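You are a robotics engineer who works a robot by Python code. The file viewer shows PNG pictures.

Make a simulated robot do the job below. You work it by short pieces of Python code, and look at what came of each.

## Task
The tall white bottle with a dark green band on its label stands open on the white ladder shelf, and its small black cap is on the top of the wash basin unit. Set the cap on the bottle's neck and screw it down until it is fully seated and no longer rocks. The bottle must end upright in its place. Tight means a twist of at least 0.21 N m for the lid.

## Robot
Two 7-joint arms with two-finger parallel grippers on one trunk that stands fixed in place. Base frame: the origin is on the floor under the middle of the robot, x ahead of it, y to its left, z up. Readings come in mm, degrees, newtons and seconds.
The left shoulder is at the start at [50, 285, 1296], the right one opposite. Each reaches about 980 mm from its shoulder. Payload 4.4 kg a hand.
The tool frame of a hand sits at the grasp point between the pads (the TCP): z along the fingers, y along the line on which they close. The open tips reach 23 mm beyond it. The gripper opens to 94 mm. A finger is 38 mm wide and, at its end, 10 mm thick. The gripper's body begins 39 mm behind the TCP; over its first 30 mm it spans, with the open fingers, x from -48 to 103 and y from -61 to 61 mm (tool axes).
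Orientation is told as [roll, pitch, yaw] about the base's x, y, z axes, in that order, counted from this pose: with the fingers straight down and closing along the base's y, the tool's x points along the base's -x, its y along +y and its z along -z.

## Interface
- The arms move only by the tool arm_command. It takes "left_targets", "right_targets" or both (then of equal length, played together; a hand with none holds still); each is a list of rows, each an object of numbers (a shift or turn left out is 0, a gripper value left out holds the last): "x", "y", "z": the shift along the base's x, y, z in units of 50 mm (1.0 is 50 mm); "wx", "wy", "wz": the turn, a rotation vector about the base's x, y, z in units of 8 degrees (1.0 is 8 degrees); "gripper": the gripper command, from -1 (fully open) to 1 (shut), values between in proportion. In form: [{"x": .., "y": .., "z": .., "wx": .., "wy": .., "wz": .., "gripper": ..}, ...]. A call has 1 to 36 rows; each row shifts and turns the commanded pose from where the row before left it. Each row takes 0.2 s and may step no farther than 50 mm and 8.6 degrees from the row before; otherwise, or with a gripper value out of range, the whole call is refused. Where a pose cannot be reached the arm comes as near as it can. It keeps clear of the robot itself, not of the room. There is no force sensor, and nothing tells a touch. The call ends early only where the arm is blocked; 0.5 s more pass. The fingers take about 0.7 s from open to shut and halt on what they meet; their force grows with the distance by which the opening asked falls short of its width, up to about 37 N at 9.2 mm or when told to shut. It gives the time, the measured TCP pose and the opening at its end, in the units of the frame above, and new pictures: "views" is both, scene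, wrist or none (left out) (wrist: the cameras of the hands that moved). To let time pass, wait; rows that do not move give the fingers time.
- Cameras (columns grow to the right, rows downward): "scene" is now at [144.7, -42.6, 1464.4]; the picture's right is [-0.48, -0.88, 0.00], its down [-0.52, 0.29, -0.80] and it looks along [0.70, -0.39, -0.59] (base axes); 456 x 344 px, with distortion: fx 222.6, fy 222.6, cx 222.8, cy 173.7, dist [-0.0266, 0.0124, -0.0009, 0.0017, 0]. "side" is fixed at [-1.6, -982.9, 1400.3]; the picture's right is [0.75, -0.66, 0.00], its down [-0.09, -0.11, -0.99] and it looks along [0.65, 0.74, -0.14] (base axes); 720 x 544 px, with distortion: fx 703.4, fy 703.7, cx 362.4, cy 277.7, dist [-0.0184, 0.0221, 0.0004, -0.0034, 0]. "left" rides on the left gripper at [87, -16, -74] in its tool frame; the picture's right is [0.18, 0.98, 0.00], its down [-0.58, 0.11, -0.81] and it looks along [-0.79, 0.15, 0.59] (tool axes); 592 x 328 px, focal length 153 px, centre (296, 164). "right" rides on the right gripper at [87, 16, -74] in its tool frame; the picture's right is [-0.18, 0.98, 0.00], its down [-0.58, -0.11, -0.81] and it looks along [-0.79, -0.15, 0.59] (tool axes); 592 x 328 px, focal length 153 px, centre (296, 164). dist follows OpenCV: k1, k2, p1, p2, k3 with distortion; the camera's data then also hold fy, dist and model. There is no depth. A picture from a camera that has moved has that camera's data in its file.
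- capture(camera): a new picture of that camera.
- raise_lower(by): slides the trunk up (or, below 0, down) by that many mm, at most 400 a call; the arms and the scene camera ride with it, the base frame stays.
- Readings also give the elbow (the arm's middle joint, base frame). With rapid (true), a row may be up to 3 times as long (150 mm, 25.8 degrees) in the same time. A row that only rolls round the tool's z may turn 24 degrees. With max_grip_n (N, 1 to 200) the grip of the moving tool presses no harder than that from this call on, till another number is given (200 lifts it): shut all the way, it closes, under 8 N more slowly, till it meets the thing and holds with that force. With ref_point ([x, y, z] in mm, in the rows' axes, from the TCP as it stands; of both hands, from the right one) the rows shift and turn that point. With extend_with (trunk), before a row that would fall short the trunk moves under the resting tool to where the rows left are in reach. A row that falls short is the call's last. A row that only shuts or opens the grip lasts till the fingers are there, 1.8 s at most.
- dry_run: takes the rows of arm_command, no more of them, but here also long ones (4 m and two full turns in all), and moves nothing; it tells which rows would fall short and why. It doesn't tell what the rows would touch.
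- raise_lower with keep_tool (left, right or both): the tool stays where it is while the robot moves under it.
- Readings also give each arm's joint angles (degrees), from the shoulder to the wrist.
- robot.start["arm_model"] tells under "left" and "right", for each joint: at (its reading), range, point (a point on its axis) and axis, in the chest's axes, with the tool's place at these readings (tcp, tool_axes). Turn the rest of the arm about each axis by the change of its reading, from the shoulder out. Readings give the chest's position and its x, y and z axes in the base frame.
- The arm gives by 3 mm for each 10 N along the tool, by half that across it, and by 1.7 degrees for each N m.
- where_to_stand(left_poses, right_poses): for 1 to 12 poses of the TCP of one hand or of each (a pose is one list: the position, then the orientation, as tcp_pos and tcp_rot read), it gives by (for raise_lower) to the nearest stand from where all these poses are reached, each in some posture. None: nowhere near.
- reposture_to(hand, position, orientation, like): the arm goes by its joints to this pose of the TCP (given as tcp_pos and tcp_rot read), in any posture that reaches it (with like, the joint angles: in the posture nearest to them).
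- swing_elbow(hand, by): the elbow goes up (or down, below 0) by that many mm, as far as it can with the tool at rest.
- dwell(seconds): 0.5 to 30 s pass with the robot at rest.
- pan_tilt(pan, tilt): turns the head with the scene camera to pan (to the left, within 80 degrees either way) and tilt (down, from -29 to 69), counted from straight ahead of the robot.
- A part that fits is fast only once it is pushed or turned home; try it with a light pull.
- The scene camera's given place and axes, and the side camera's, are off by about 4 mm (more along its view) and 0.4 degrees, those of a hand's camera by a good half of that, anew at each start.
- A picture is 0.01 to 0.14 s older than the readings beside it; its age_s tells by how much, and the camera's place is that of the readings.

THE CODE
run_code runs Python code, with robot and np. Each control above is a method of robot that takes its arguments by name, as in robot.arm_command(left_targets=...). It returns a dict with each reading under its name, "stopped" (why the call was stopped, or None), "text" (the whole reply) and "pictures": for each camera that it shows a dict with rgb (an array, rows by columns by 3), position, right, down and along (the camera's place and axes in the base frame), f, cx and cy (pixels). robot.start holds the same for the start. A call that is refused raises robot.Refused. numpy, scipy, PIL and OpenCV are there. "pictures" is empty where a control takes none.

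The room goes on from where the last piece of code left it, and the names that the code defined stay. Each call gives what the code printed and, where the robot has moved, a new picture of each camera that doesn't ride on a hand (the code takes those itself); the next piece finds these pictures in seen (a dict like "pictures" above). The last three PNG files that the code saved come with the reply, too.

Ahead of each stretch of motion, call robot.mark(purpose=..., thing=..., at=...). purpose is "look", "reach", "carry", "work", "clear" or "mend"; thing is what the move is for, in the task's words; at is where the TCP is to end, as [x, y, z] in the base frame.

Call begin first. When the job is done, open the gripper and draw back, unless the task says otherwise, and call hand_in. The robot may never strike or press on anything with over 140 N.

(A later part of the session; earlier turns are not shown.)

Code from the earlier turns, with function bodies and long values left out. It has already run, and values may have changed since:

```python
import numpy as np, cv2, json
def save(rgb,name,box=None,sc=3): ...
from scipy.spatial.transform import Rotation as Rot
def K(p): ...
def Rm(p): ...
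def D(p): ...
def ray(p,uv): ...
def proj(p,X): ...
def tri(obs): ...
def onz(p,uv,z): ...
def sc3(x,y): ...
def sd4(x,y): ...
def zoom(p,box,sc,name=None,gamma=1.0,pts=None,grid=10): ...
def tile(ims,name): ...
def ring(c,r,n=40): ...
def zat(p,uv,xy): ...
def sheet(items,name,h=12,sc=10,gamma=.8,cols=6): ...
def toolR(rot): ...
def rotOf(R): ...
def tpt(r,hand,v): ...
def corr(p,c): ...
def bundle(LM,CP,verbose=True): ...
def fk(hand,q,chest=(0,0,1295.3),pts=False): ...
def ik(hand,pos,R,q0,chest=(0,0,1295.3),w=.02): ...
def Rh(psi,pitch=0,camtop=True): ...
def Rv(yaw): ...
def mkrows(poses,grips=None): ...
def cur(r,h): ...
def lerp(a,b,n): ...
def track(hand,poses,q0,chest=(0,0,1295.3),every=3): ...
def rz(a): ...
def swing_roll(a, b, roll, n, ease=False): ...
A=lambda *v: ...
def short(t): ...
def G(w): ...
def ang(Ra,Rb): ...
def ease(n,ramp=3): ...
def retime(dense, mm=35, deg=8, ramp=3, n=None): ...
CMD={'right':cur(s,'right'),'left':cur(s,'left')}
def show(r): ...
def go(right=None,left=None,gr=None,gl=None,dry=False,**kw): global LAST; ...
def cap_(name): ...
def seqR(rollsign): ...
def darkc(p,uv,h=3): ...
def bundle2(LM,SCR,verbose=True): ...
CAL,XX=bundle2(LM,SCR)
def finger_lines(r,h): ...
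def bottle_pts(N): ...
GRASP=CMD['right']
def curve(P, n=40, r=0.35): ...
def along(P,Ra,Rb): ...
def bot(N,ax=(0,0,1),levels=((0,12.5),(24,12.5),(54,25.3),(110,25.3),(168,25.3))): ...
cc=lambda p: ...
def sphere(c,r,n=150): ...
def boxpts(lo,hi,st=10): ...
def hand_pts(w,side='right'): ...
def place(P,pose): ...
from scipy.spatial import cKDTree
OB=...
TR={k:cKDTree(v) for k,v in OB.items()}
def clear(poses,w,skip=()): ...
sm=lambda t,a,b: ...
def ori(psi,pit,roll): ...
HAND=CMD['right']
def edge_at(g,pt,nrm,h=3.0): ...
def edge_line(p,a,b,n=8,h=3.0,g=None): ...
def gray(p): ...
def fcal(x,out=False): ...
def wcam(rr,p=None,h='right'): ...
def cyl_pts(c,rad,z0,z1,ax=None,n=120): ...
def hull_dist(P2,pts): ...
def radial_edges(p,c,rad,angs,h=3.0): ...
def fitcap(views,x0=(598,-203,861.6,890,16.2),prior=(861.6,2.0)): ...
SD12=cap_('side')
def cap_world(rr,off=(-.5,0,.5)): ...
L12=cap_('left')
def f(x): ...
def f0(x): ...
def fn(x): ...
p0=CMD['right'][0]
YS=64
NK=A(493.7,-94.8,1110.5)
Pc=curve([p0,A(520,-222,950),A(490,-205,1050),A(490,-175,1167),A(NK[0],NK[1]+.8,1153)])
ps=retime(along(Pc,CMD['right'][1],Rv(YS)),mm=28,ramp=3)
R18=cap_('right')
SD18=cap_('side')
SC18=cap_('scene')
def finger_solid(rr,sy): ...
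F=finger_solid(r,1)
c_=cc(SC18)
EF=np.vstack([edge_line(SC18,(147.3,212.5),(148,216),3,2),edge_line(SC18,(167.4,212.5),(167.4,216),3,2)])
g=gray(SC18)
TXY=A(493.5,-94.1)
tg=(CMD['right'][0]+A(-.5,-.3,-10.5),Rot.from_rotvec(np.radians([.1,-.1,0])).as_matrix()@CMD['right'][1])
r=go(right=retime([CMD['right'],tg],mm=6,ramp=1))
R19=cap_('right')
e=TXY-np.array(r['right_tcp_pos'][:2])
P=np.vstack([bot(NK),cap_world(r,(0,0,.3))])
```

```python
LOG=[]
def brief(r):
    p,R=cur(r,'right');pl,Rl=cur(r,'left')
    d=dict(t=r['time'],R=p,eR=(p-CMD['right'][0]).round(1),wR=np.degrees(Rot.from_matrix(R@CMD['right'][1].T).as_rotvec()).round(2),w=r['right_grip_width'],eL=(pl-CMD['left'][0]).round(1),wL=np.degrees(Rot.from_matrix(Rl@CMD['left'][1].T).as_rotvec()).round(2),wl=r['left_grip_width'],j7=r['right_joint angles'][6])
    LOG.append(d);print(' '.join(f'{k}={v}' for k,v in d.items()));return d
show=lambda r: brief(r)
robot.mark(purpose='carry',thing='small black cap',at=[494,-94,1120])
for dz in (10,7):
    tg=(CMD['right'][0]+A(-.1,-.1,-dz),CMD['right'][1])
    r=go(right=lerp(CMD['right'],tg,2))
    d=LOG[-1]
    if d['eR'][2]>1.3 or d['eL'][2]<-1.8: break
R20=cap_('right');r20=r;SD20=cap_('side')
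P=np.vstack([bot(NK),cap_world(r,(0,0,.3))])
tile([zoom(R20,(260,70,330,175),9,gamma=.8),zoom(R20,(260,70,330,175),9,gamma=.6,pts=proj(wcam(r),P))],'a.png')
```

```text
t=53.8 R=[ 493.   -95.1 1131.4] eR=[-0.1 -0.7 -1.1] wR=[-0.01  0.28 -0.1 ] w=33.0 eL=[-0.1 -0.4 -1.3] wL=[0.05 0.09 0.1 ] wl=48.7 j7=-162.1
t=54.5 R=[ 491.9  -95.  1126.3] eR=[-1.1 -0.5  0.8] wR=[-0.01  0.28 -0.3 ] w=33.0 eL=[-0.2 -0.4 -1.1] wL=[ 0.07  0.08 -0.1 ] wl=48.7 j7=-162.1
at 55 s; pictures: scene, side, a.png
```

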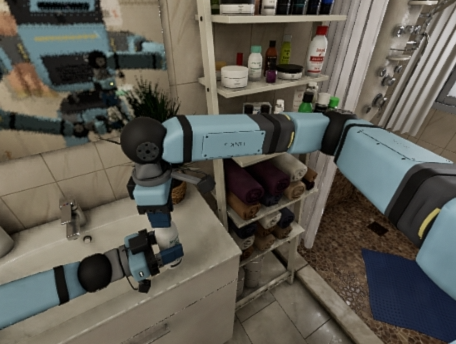

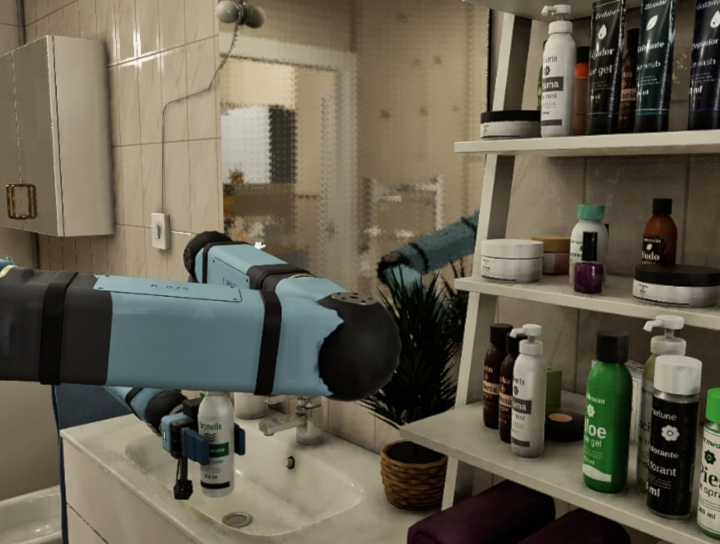

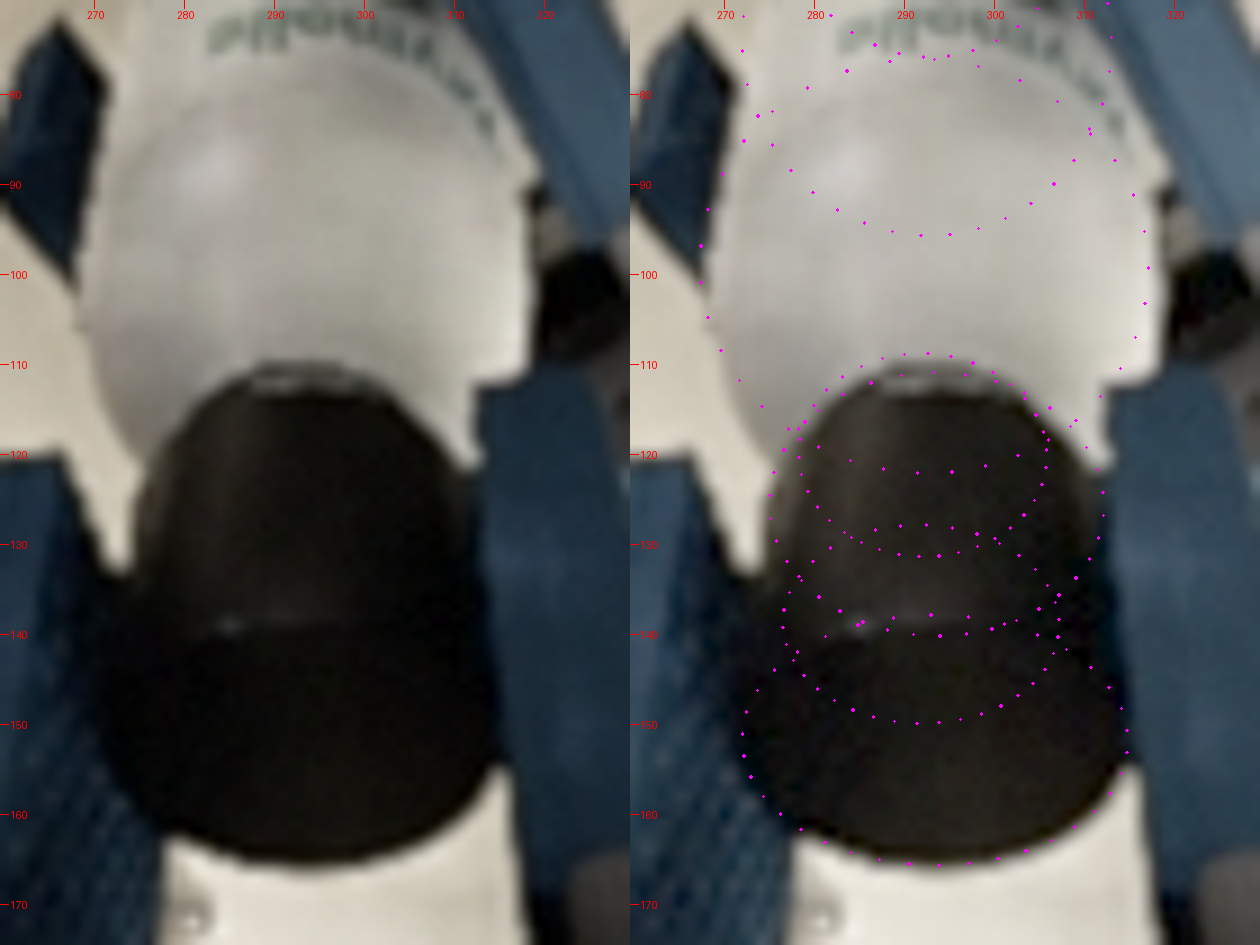

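```python
for dz in (5,3,3):
    tg=(CMD['right'][0]+A(.2,.1,-dz),CMD['right'][1])
    r=go(right=lerp(CMD['right'],tg,1))
    d=LOG[-1]
    if d['eR'][2]>1.8 or d['eL'][2]<-1.7: break
R21=cap_('right');r21=r;SD21=cap_('side');L21=cap_('left')
P=np.vstack([bot(NK),cap_world(r,(0,0,.3))])
tile([zoom(R21,(260,70,330,175),9,gamma=.8),zoom(R21,(260,70,330,175),9,gamma=.6,pts=proj(wcam(r),P))],'a.png')
```

```text
t=55.1 R=[ 493.   -94.5 1118.9] eR=[-0.2 -0.1 -1.6] wR=[-0.24  0.28 -0.1 ] w=33.0 eL=[-0.  -0.9  0. ] wL=[ 0.2   0.03 -0.1 ] wl=48.7 j7=-162.3
t=55.5 R=[ 493.6  -93.7 1117.9] eR=[0.2 0.6 0.4] wR=[-0.1  0.1 -0.1] w=33.0 eL=[-0.   0.1 -1.8] wL=[ 0.2  -0.03 -0.1 ] wl=48.7 j7=-162.2
at 55 s; pictures: scene, side, a.png
```

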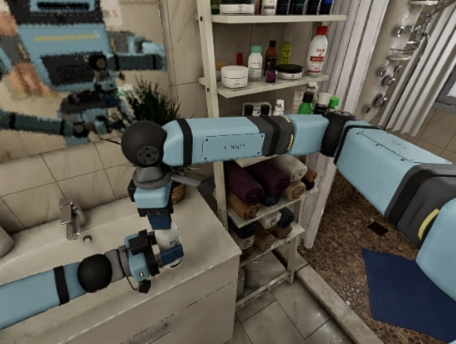

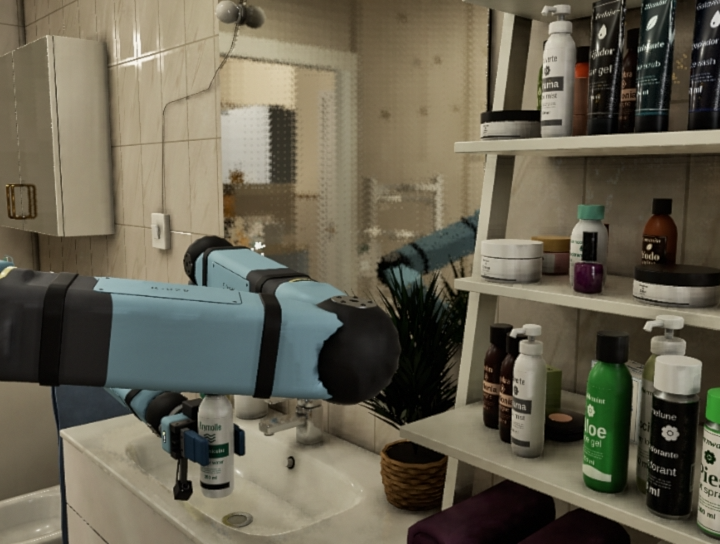

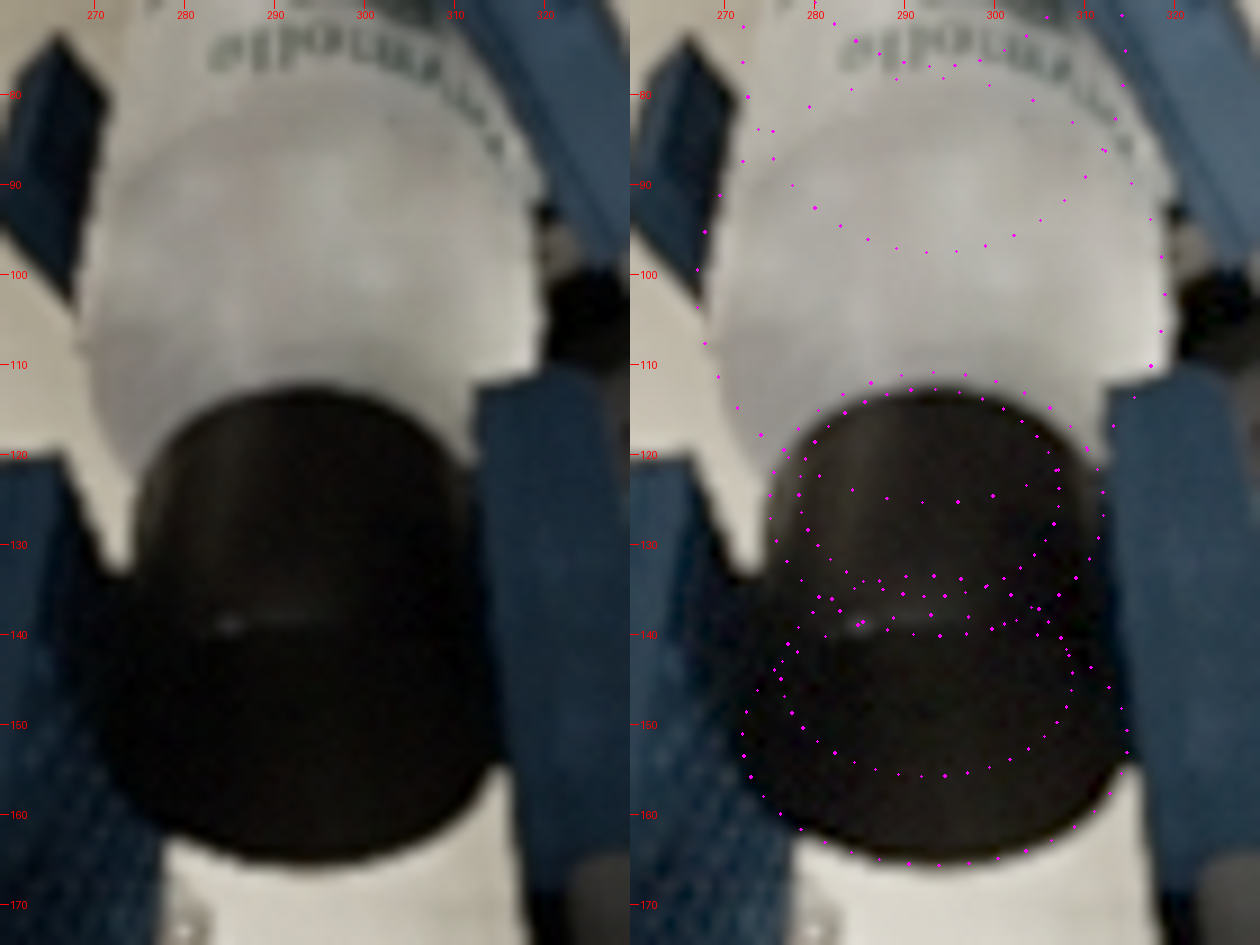

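```python
def shift(pa,pb,box,mode=cv2.MOTION_TRANSLATION):
    x0,y0,x1,y1=box
    a_=gray(pa).astype(np.float32);b_=gray(pb).astype(np.float32)
    W=np.eye(2,3,dtype=np.float32);W[0,2]=x0;W[1,2]=y0
    _,W=cv2.findTransformECC(a_[y0:y1,x0:x1],b_,W,mode,(3,100,1e-6),None,1)
    return (W[:,2]-[x0,y0]).round(2)
BX={'label':(208,418,232,490),'Lfinger':(180,425,207,465),'tap':(285,385,325,445)}
for nm,p in (('12',SD12),('20',SD20),('21',SD21)): print(nm,{k:shift(SD18,p,b_) for k,b_ in BX.items()})
print('Lcam',[shift(L12,L21,b_) for b_ in ((400,60,560,160),(110,5,200,90),(380,80,420,130))])
print('Rcam bottle',shift(R20,R21,(280,68,312,92)))
```

```text
12 {'label': array([-0.08, -0.01]), 'Lfinger': array([-0.09, -0.01]), 'tap': array([-0.,  0.])}
20 {'label': array([0.05, 0.08]), 'Lfinger': array([-0.04,  0.08]), 'tap': array([ 0.04, -0.19])}
21 {'label': array([-0.4 ,  0.75]), 'Lfinger': array([-0.25,  0.82]), 'tap': array([-0.21,  0.06])}
Lcam [array([0.28, 0.14]), array([0.8 , 1.24]), array([0.1 , 0.25])]
Rcam bottle [0.59 1.97]
at 55 s; pictures: none, as the robot has not moved
```

```python
def roll(total,step=20,ramp=2):
    n=1
    while np.diff(np.r_[0,ease(n,ramp)]).max()*abs(total)>step: n+=1
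    p,R=CMD['right'];return [(p,R@rz(total*t)) for t in ease(n,ramp)]
# twist of the left hand from its own camera: far, fixed background
def cam_rot(pa,pb):
    a_=(gray(pa)*255).astype(np.uint8);b_=(gray(pb)*255).astype(np.uint8)
    m=np.zeros_like(a_);m[0:130,400:592]=255;m[0:85,60:215]=255;m[130:300,470:592]=255
    p=cv2.goodFeaturesToTrack(a_,300,.01,5,mask=m);q,st,_=cv2.calcOpticalFlowPyrLK(a_,b_,p,None,winSize=(15,15),maxLevel=2)
    p=p[st==1];q=q[st==1]
    u=lambda x:(lambda v:v/np.linalg.norm(v,axis=1)[:,None])(np.c_[(x-[296,164])/153.1,np.ones(len(x))])
    U,V=u(p),u(q);k=np.ones(len(U),bool)
    for _ in range(4):
        Rr=Rot.align_vectors(U[k],V[k])[0];e=np.linalg.norm(Rr.apply(V)-U,axis=1);k=e<max(np.percentile(e,70),1e-3)
    return (Rm(pa).T@np.degrees(Rr.as_rotvec())).round(2)
def state(tag=''):
    global Lx,SDx,Rx,SCx
    Lx=cap_('left');SDx=cap_('side');Rx=cap_('right');SCx=cap_('scene')
    try: sh={k:shift(SD18,SDx,b_) for k,b_ in BX.items() if k!='tap'}
    except Exception as ex: sh=None
    print(tag,'L cam rot',cam_rot(L12,Lx),'side shift',sh)
print('before',cam_rot(L12,L21))
robot.mark(purpose='work',thing='small black cap',at=[494,-94,1117])
ps=roll(240);print(len(ps))
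r=go(right=ps,gr=[1.0]*len(ps));state('240')
tile([zoom(Rx,(250,60,340,185),7,gamma=.7),zoom(SDx,(170,380,260,505),7,gamma=.8)],'a.png')
```

```text
before [ 0.17 -0.11  0.  ]
15
t=58.8 R=[ 493.4  -93.9 1117. ] eR=[ 0.   0.4 -0.5] wR=[-0.09  0.   -0.1 ] w=33.0 eL=[-1.3 -0.3 -0.4] wL=[ 0.04  0.09 -0.2 ] wl=48.7 j7=77.1
240 L cam rot [-0.   -0.12 -0.1 ] side shift {'label': array([-0.17,  0.08]), 'Lfinger': array([-0.09,  0.04])}
at 59 s; pictures: scene, side, a.png
```

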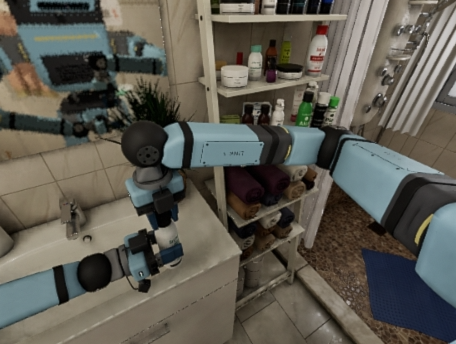

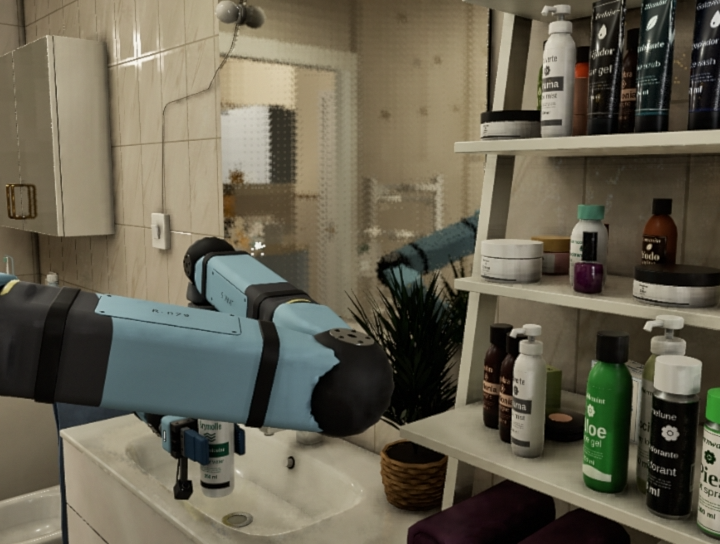

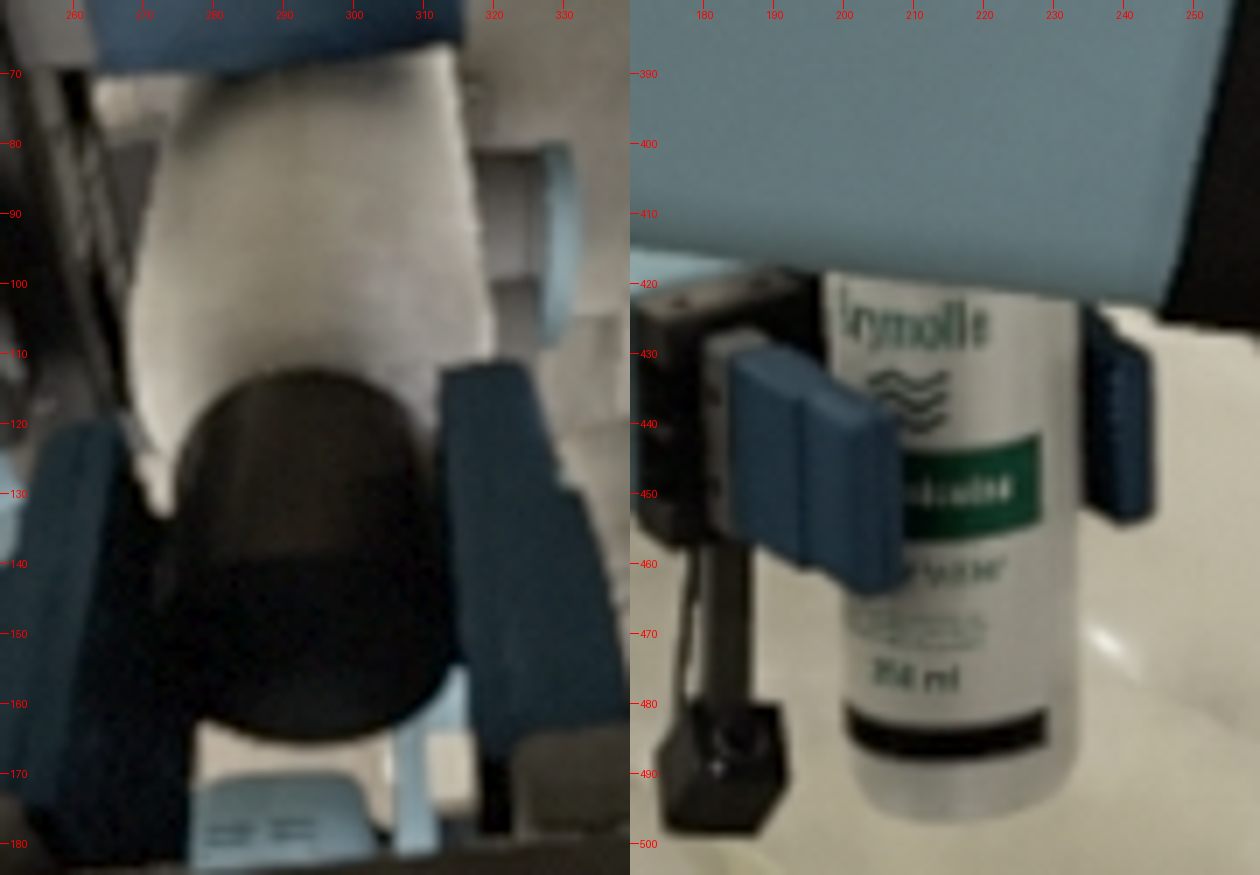

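```python
p,R=CMD['right']
first=(p+A(0,0,-1.5),R@rz(8))
ps=[first]+[(first[0],first[1]@rz(a_)) for a_ in (17,35,53,69,78)]
r=go(right=ps,gr=[1.0]*len(ps));state('326')
tile([zoom(Rx,(250,60,340,185),7,gamma=.7),zoom(SDx,(170,380,260,505),7,gamma=.8)],'a.png')
print(r['right_joint angles'],r['right_elbow'])
```

```text
t=60.4 R=[ 492.8  -94.3 1116.8] eR=[-0.6 -0.   0.8] wR=[-0.09  0.    1.1 ] w=33.3 eL=[-0.3  0.3 -0.5] wL=[ 0.39  0.09 -1.3 ] wl=48.7 j7=161.8
326 L cam rot [ 0.3  -0.05 -1.16] side shift {'label': array([-0.63,  0.65]), 'Lfinger': array([0.45, 0.52])}
[74.8, 30.2, -75.3, 113.6, -99.4, 101.3, 161.8] [411.6, -479.8, 1202.8]
at 60 s; pictures: scene, side, a.png
```

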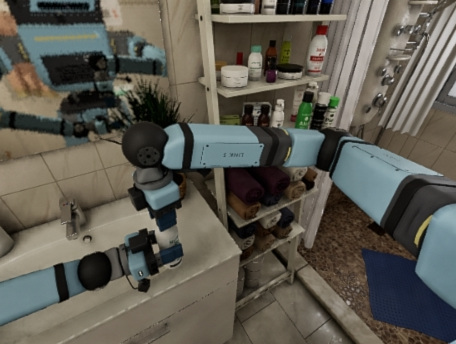

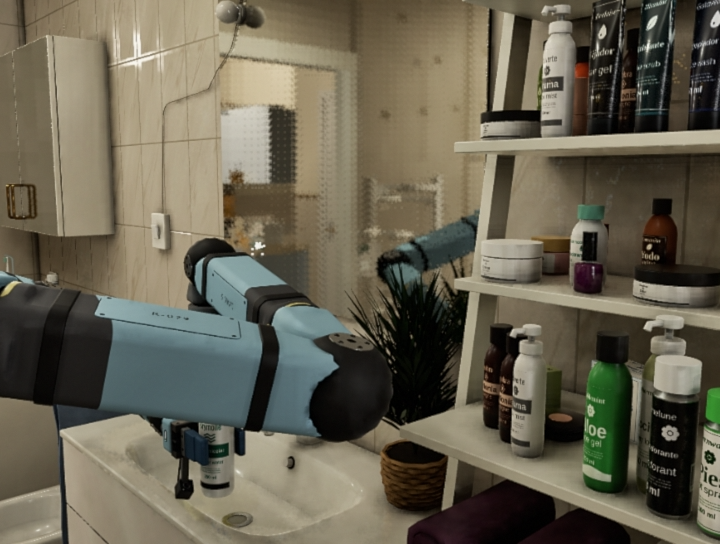

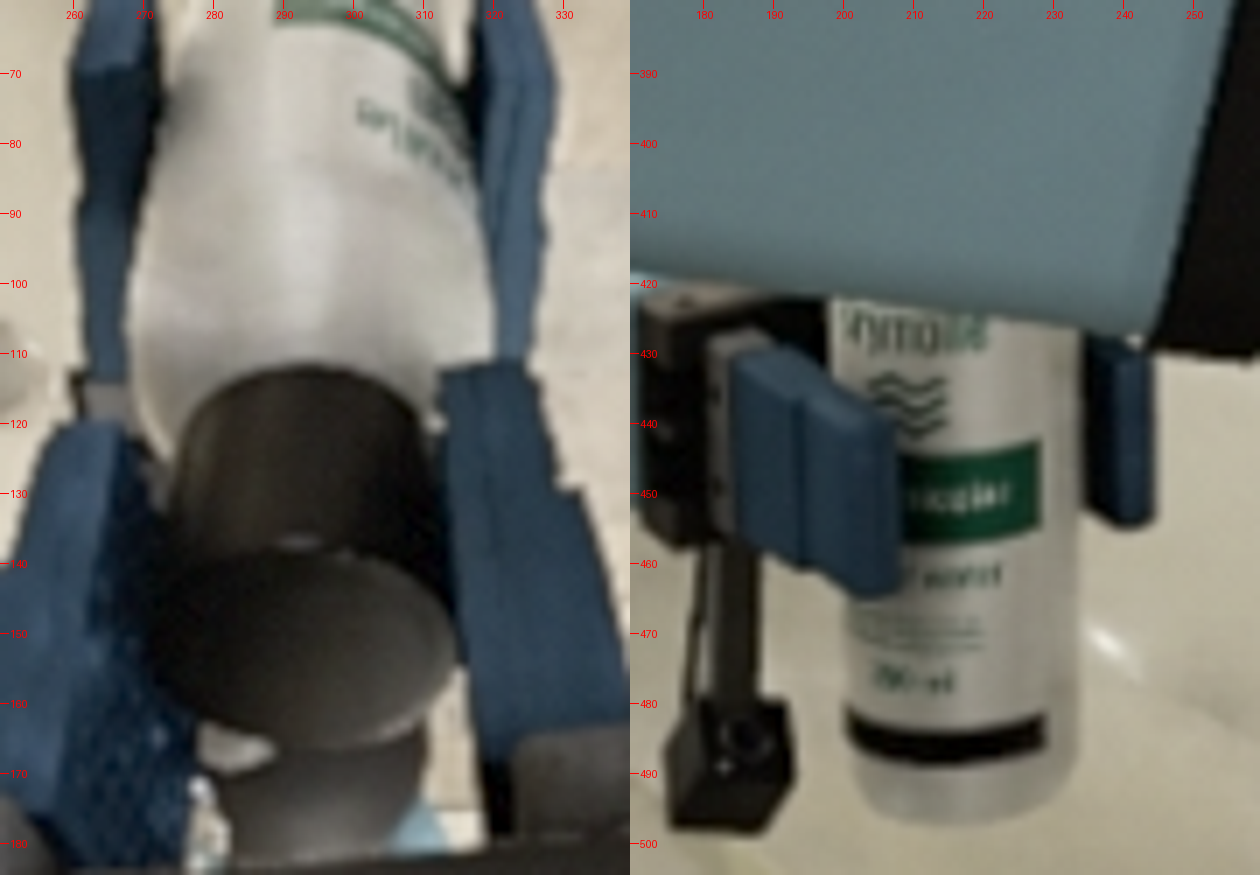

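```python
OB['bottle']=np.vstack([bot(NK,levels=[(d,16.7) for d in(-6,0,8,16,24)]+[(32,19),(42,23)]+[(d,25.5) for d in range(54,178,10)]),ring(NK+A(0,0,6),8)]);TR['bottle']=cKDTree(OB['bottle'])
RHc=HAND[1];hv=RHc[:,2].copy();hv[2]=0;hv/=np.linalg.norm(hv)
gR=A(NK[0],NK[1]+.3,1112.5)-hv*4.5
p0,Rn=CMD['right']
roll0=min(np.arange(-180,181,.5),key=lambda a_:ang(ori(52,90,a_),Rn));print('roll0',roll0,ang(ori(52,90,roll0),Rn),gR,HAND[0])
pre=gR-RHc[:,2]*22+A(0,0,3)
Pc=curve([p0,p0+A(0,0,24)-hv*3,p0+A(0,0,30)-hv*22,pre,gR])
S=np.r_[0,np.cumsum(np.linalg.norm(np.diff(Pc,axis=0),axis=1))]
dense=[]
for sN in np.linspace(0,1,120):
    p=np.array([np.interp(sN*S[-1],S,np.array(Pc)[:,k]) for k in range(3)])
    dense.append((p,ori(52,90-70*sm(sN,.15,1.0),roll0*(1-np.clip(sN/.8,0,1)))))
dense[0]=(p0,Rn);dense[-1]=(gR,RHc)
ps=retime(dense,mm=12,deg=8.3,ramp=2);print(len(ps),clear(ps,64))
track('right',ps,r['right_joint angles'],every=4);print(go(right=ps,dry=True))
```

```text
roll0 134.0 0.14142135623730598 [ 490.92343056  -98.04127973 1112.5       ] [ 490. -100. 1112.]
22 {'bottle': (13, 6), 'Lhand': (37, 21), 'leaves': (89, 5), 'shelf': (185, 20), 'basin': (224, 21)}
0 [ 493.  -94. 1117.] [ 75.  30. -75. 114. -99. 101. 160.] 0.0 elb [ 411. -479. 1203.]
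4 [ 492.  -96. 1132.] [ 77.  31. -76. 114. -97. 101. 131.] 0.0 elb [ 413. -483. 1217.]
8 [ 487. -103. 1142.] [  76.   36.  -74.  120. -102.   92.  100.] 0.0 elb [ 393. -515. 1217.]
12 [ 480. -112. 1139.] [  72.   44.  -73.  128. -113.   74.   74.] 0.0 elb [ 352. -563. 1205.]
16 [ 479. -113. 1127.] [  67.   51.  -76.  133. -129.   54.   52.] 0.0 elb [ 310. -597. 1188.]
20 [ 489. -100. 1114.] [  55.   52.  -73.  132. -155.   35.   45.] 0.0 elb [ 280. -602. 1143.]
21 [ 491.  -98. 1112.] [  54.   51.  -73.  131. -156.   34.   45.] 0.0 elb [ 280. -600. 1138.]
every row is in reach
at 60 s; pictures: scene, side
```

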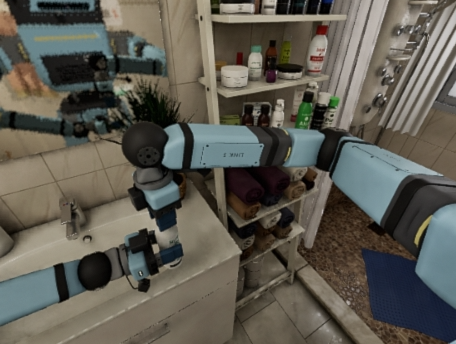

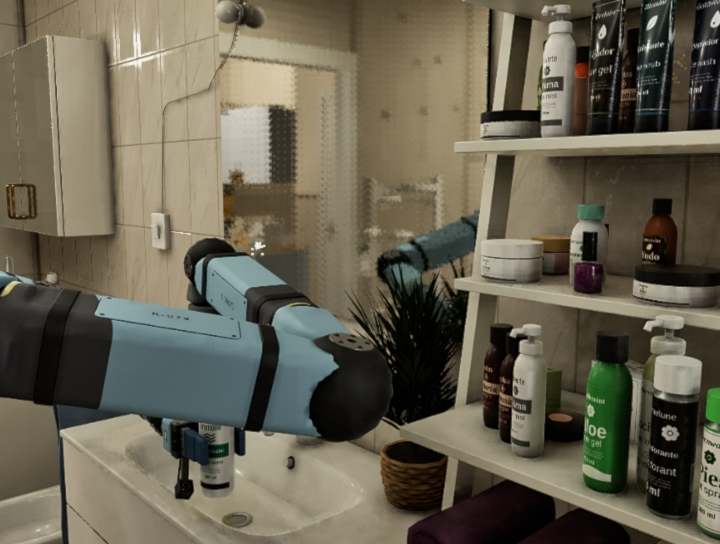

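```python
robot.mark(purpose='clear',thing='small black cap',at=p0.round().tolist())
r=go(right=[CMD['right']],gr=[G(64)]);state('released');R22=Rx;r22=r
robot.mark(purpose='reach',thing='tall white bottle',at=gR.round().tolist())
gr=[None]*(len(ps)-3)+[G(50)]*3
r=go(right=ps,gr=gr);state('side grip pose');R23=Rx;r23=r;SC23=SCx
if 'out of reach' in r['text']: print(r['text'])
print(r['right_joint angles'],r['right_elbow'])
CP=np.vstack([ring(NK+A(0,0,5.7),16),ring(NK+A(0,0,-24),16)])
tile([zoom(R22,(250,60,340,185),6,gamma=.6,pts=proj(wcam(r22),CP)),zoom(R23,(250,90,340,190),7,gamma=.6,pts=proj(wcam(r23),np.vstack([CP,finger_lines(r23,'right')]))),zoom(SCx,(135,190,195,270),8,gamma=.7)],'a.png')
```

```text
t=61.2 R=[ 494.   -93.9 1115.5] eR=[ 0.6  0.4 -0.5] wR=[-0.    0.11  0.1 ] w=64.1 eL=[-0.2  0.5  0. ] wL=[ 0.04  0.2  -0.1 ] wl=48.7 j7=162.7
released L cam rot [-0.02  0.02  0.03] side shift {'label': array([-0.33,  0.07]), 'Lfinger': array([-0.05, -0.06])}
t=66.0 R=[ 491.5  -97.8 1112.1] eR=[ 0.6  0.2 -0.4] wR=[-0.02 -0.03 -0.19] w=50.1 eL=[-0.1  0.6 -0.1] wL=[ 0.05  0.19 -0.1 ] wl=48.7 j7=44.9
side grip pose L cam rot [-0.01  0.02  0.01] side shift None
[54.0, 51.0, -72.6, 131.1, -156.0, 34.6, 44.9] [281.7, -598.0, 1137.9]
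at 66 s; pictures: scene, side, a.png
```

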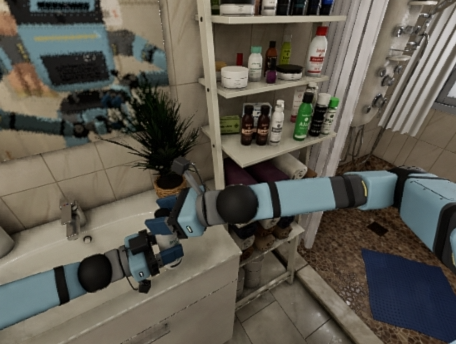

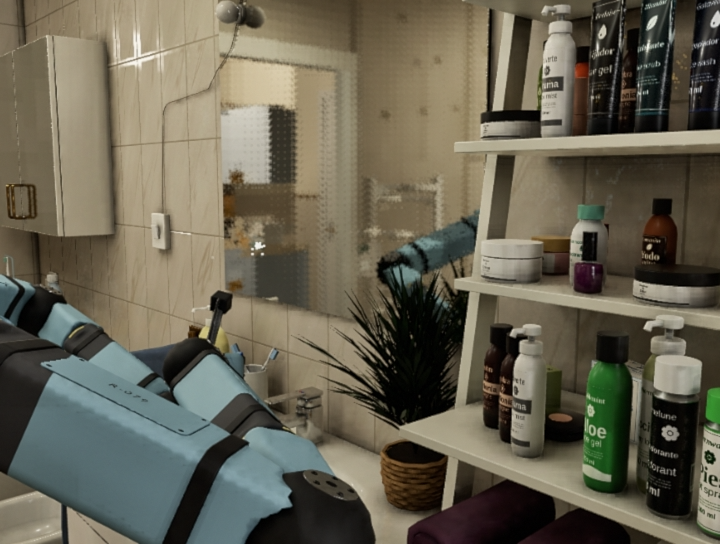

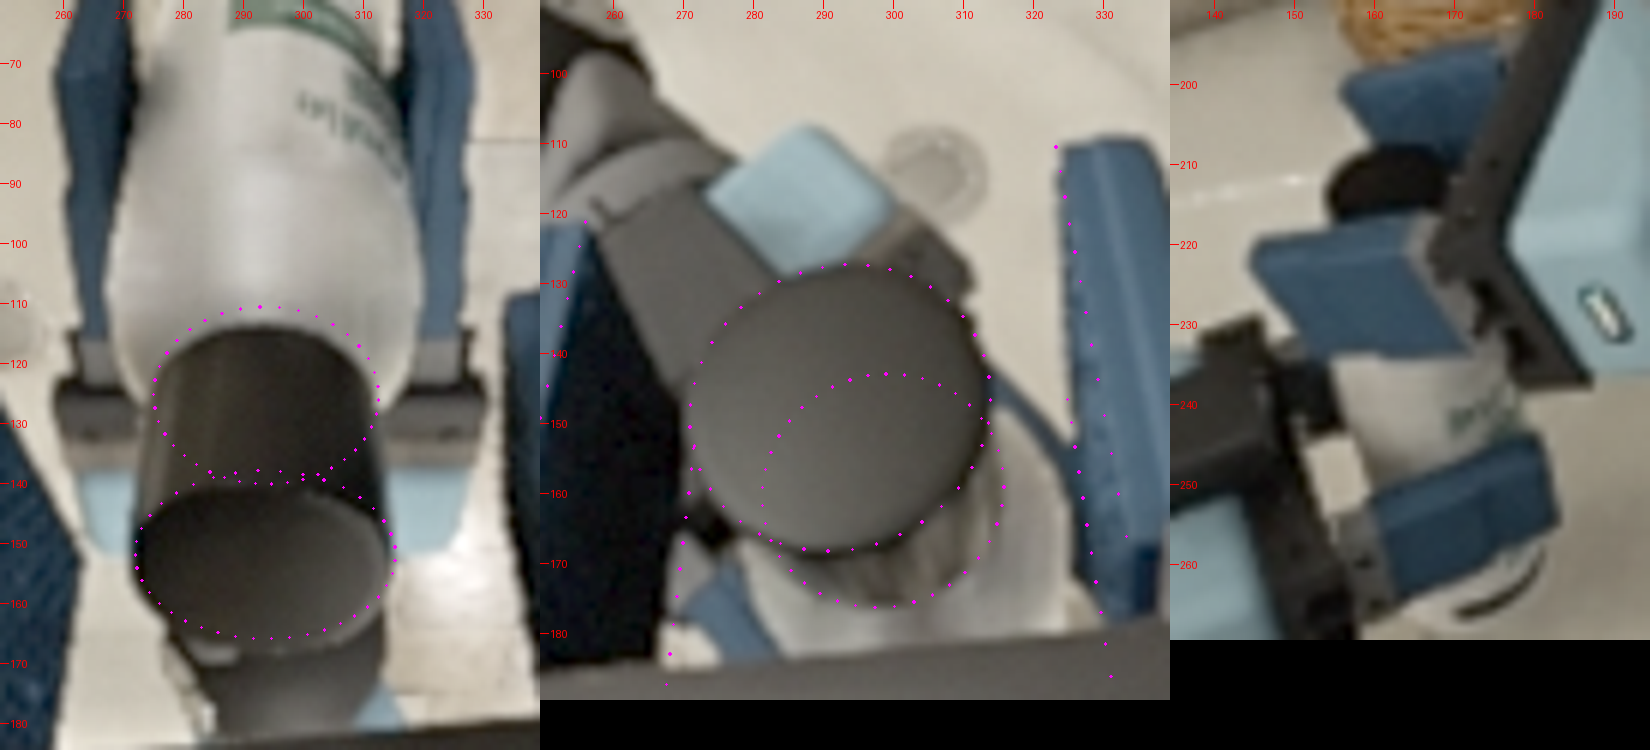

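```python
Rg0=GRASP[1]
front=A(548,-578.5,1271)
def simulate(poses,q,chest=(0,0,1295.3)):
    q=np.array(q,float);Q=[];E=[];prev=None
    for p in poses:
        for pp in (lerp(prev,p,2) if prev is not None else [p]): q,e=ik('right',pp[0],pp[1],q,chest)
        prev=p;Q.append(q);E.append(e)
    return np.array(Q),np.array(E)
for nm,mid in (('a',A(505,-450,1240)),('b',A(535,-440,1290)),('c',A(520,-420,1200))):
    dR=along(curve([gR,mid,front]),RHc,Rg0);pr=retime(dR,n=22,ramp=4)
    Q,E=simulate(pr+lerp(pr[-1],GRASP,5)+lerp(GRASP,(front,Rg0),5),r['right_joint angles'])
    print(nm,'max err',E.max().round(1),go(right=pr,dry=True)[:90]);print(Q[::3].round().astype(int))
```

```text
a max err 0.0 every row is in reach
[[  54   52  -72  131 -156   35   45]
 [  53   58  -69  135 -156   36   49]
 [  52   70  -64  138 -156   37   55]
 [  52   81  -60  138 -154   36   61]
 [  54   91  -58  136 -151   34   65]
 [  55   97  -57  131 -147   34   65]
 [  56   98  -55  124 -143   36   63]
 [  56   98  -54  120 -142   37   62]
 [  57   87  -52  112 -141   40   56]
 [  58   84  -52  109 -141   41   54]
 [  56   94  -54  118 -141   38   60]]
b max err 0.0 every row is in reach
[[  54   52  -72  131 -156   35   45]
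 [  54   58  -69  134 -155   37   49]
 [  56   68  -64  137 -152   38   53]
 [  58   78  -60  137 -147   39   56]
 [  61   86  -58  134 -141   40   57]
 [  62   92  -56  129 -138   40   57]
 [  62   96  -58  123 -140   38   59]
 [  61   97  -59  120 -141   38   61]
 [  62   88  -58  112 -141   40   56]
 [  63   85  -58  109 -141   41   54]
 [  62   94  -59  118 -141   39   59]]
c max err 0.0 every row is in reach
[[  54   52  -72  131 -156   35   45]
 [  53   58  -69  134 -157   35   49]
 [  51   69  -64  136 -157   35   55]
 [  50   80  -60  136 -157   34   62]
 [  51   89  -58  134 -155   33   66]
 [  53   95  -57  129 -150   33   67]
 [  54   97  -54  123 -144   36   64]
 [  54   98  -52  120 -142   37   63]
 [  55   87  -51  112 -141   40   56]
 [  56   84  -51  109 -141   41   53]
 [  55   94  -52  118 -141   38   60]]
at 66 s; pictures: scene, side
```

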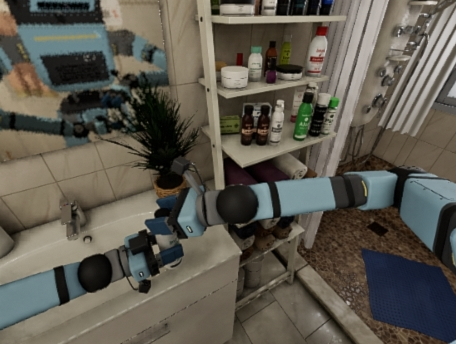

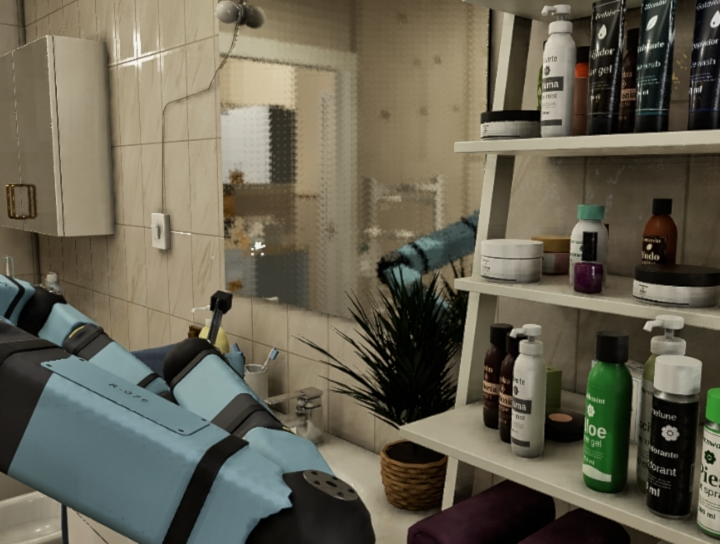

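```python
r=go(right=[CMD['right']]*2,gr=[1.0]*2);state('right closed');R24=Rx;L24=Lx;r24=r
if 30<r['right_grip_width']<35:
    robot.mark(purpose='clear',thing='tall white bottle',at=CMD['left'][0].round().tolist())
    r=go(left=[CMD['left']],gl=[G(84)]);state('left open');R25=Rx;L25=Lx;r25=r
    print('cap shift in right cam',shift(R24,R25,(276,124,310,176)),'bottle shift in left cam',shift(L24,L25,(262,2,395,70)))
    tile([zoom(R24,(250,90,340,190),6,gamma=.6),zoom(R25,(250,90,340,190),6,gamma=.6),zoom(L25,(200,0,420,190),3,gamma=.8)],'a.png')
```

```text
t=67.2 R=[ 492.4  -98.4 1112. ] eR=[ 1.5 -0.4 -0.5] wR=[ 0.05 -0.09 -0.09] w=33.0 eL=[-0.   0.5 -0.1] wL=[0.11 0.38 0.1 ] wl=48.7 j7=44.8
right closed L cam rot [0.03 0.06 0.06] side shift None
t=68.0 R=[ 490.8  -98.5 1111.8] eR=[-0.1 -0.5 -0.7] wR=[-0.14 -0.02 -0.18] w=33.0 eL=[-0.3 -0.5  1.1] wL=[0.06 0.29 0.  ] wl=83.6 j7=44.7
left open L cam rot [-0.06 -0.02  0.03] side shift None
cap shift in right cam [-0.34 -0.29] bottle shift in left cam [ 1.75 -5.38]
at 68 s; pictures: scene, side, a.png
```

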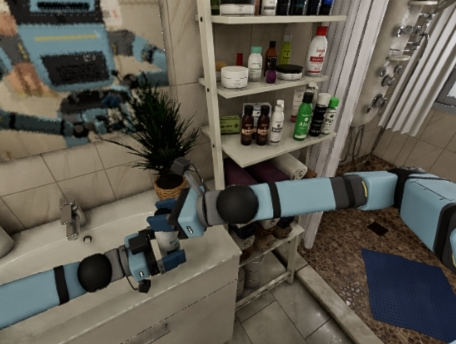

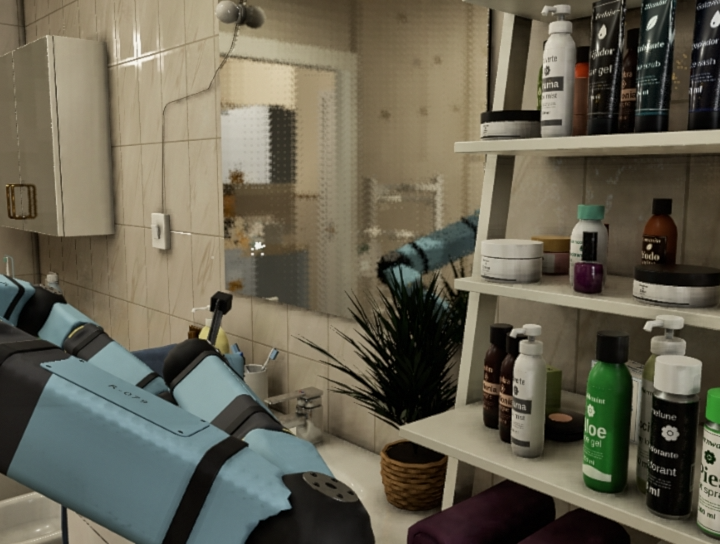

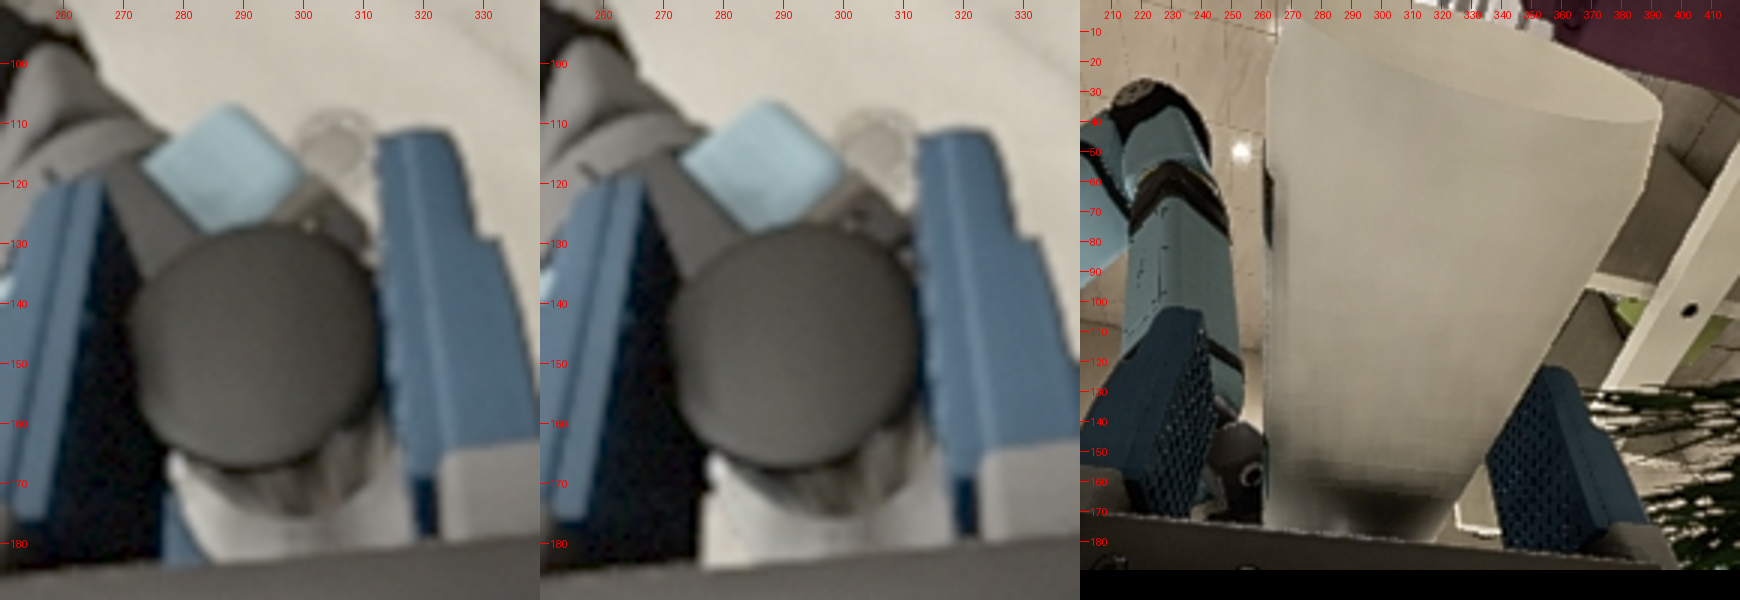

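```python
front=A(556,-579,1275)
dR=along(curve([CMD['right'][0],A(500,-440,1262),front]),CMD['right'][1],Rg0);pr=retime(dR,n=23,ramp=4)
bp=bot(A(0,0,-2))
print('bottle clearance',{k:round(min(TR[k].query(p+bp)[0].min() for p,_ in pr)) for k in('leaves','shelf')})
Q,E=simulate(pr,r['right_joint angles']);print(Q[:,4].min(),E.max())
t=go(right=pr,dry=True);print(t)
if t.startswith('every'):
    robot.mark(purpose='carry',thing='tall white bottle',at=[649,-580,1263])
    r=go(right=pr,gr=[1.0]*len(pr))
    if 'out of reach' in r['text']: print(r['text'])
    print(r['right_joint angles'],r['right_elbow'])
    R26=cap_('right');SD26=cap_('side');SC26=cap_('scene');r26=r
    Nb=np.array(r['right_tcp_pos'])+A(4,-.5,-2)
    tile([zoom(R26,(225,60,375,190),5,gamma=.7,pts=proj(wcam(r),[XX['gcap'],XX['pump']])),zoom(SD26,(440,255,650,500),4,gamma=.8,pts=proj(cc(SD26),bot(Nb)))],'a.png')
    zoom(SC26,(260,60,350,170),8,'b.png',gamma=.8,pts=proj(cc(SC26),bot(Nb)))
```

```text
bottle clearance {'leaves': 75, 'shelf': 58}
-155.87309464081713 0.0003553510365670256
every row is in reach
t=73.7 R=[ 555.  -578.4 1274.6] eR=[-1.   0.6 -0.4] wR=[-0.13 -0.18 -0.18] w=33.0 eL=[-0.1 -0.6  0.6] wL=[ 0.09  0.29 -0.  ] wl=83.6 j7=61.6
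[52.3, 96.7, -49.7, 119.6, -141.1, 37.9, 61.6] [32.3, -704.6, 1321.6]
at 74 s; pictures: scene, side, a.png, b.png
```

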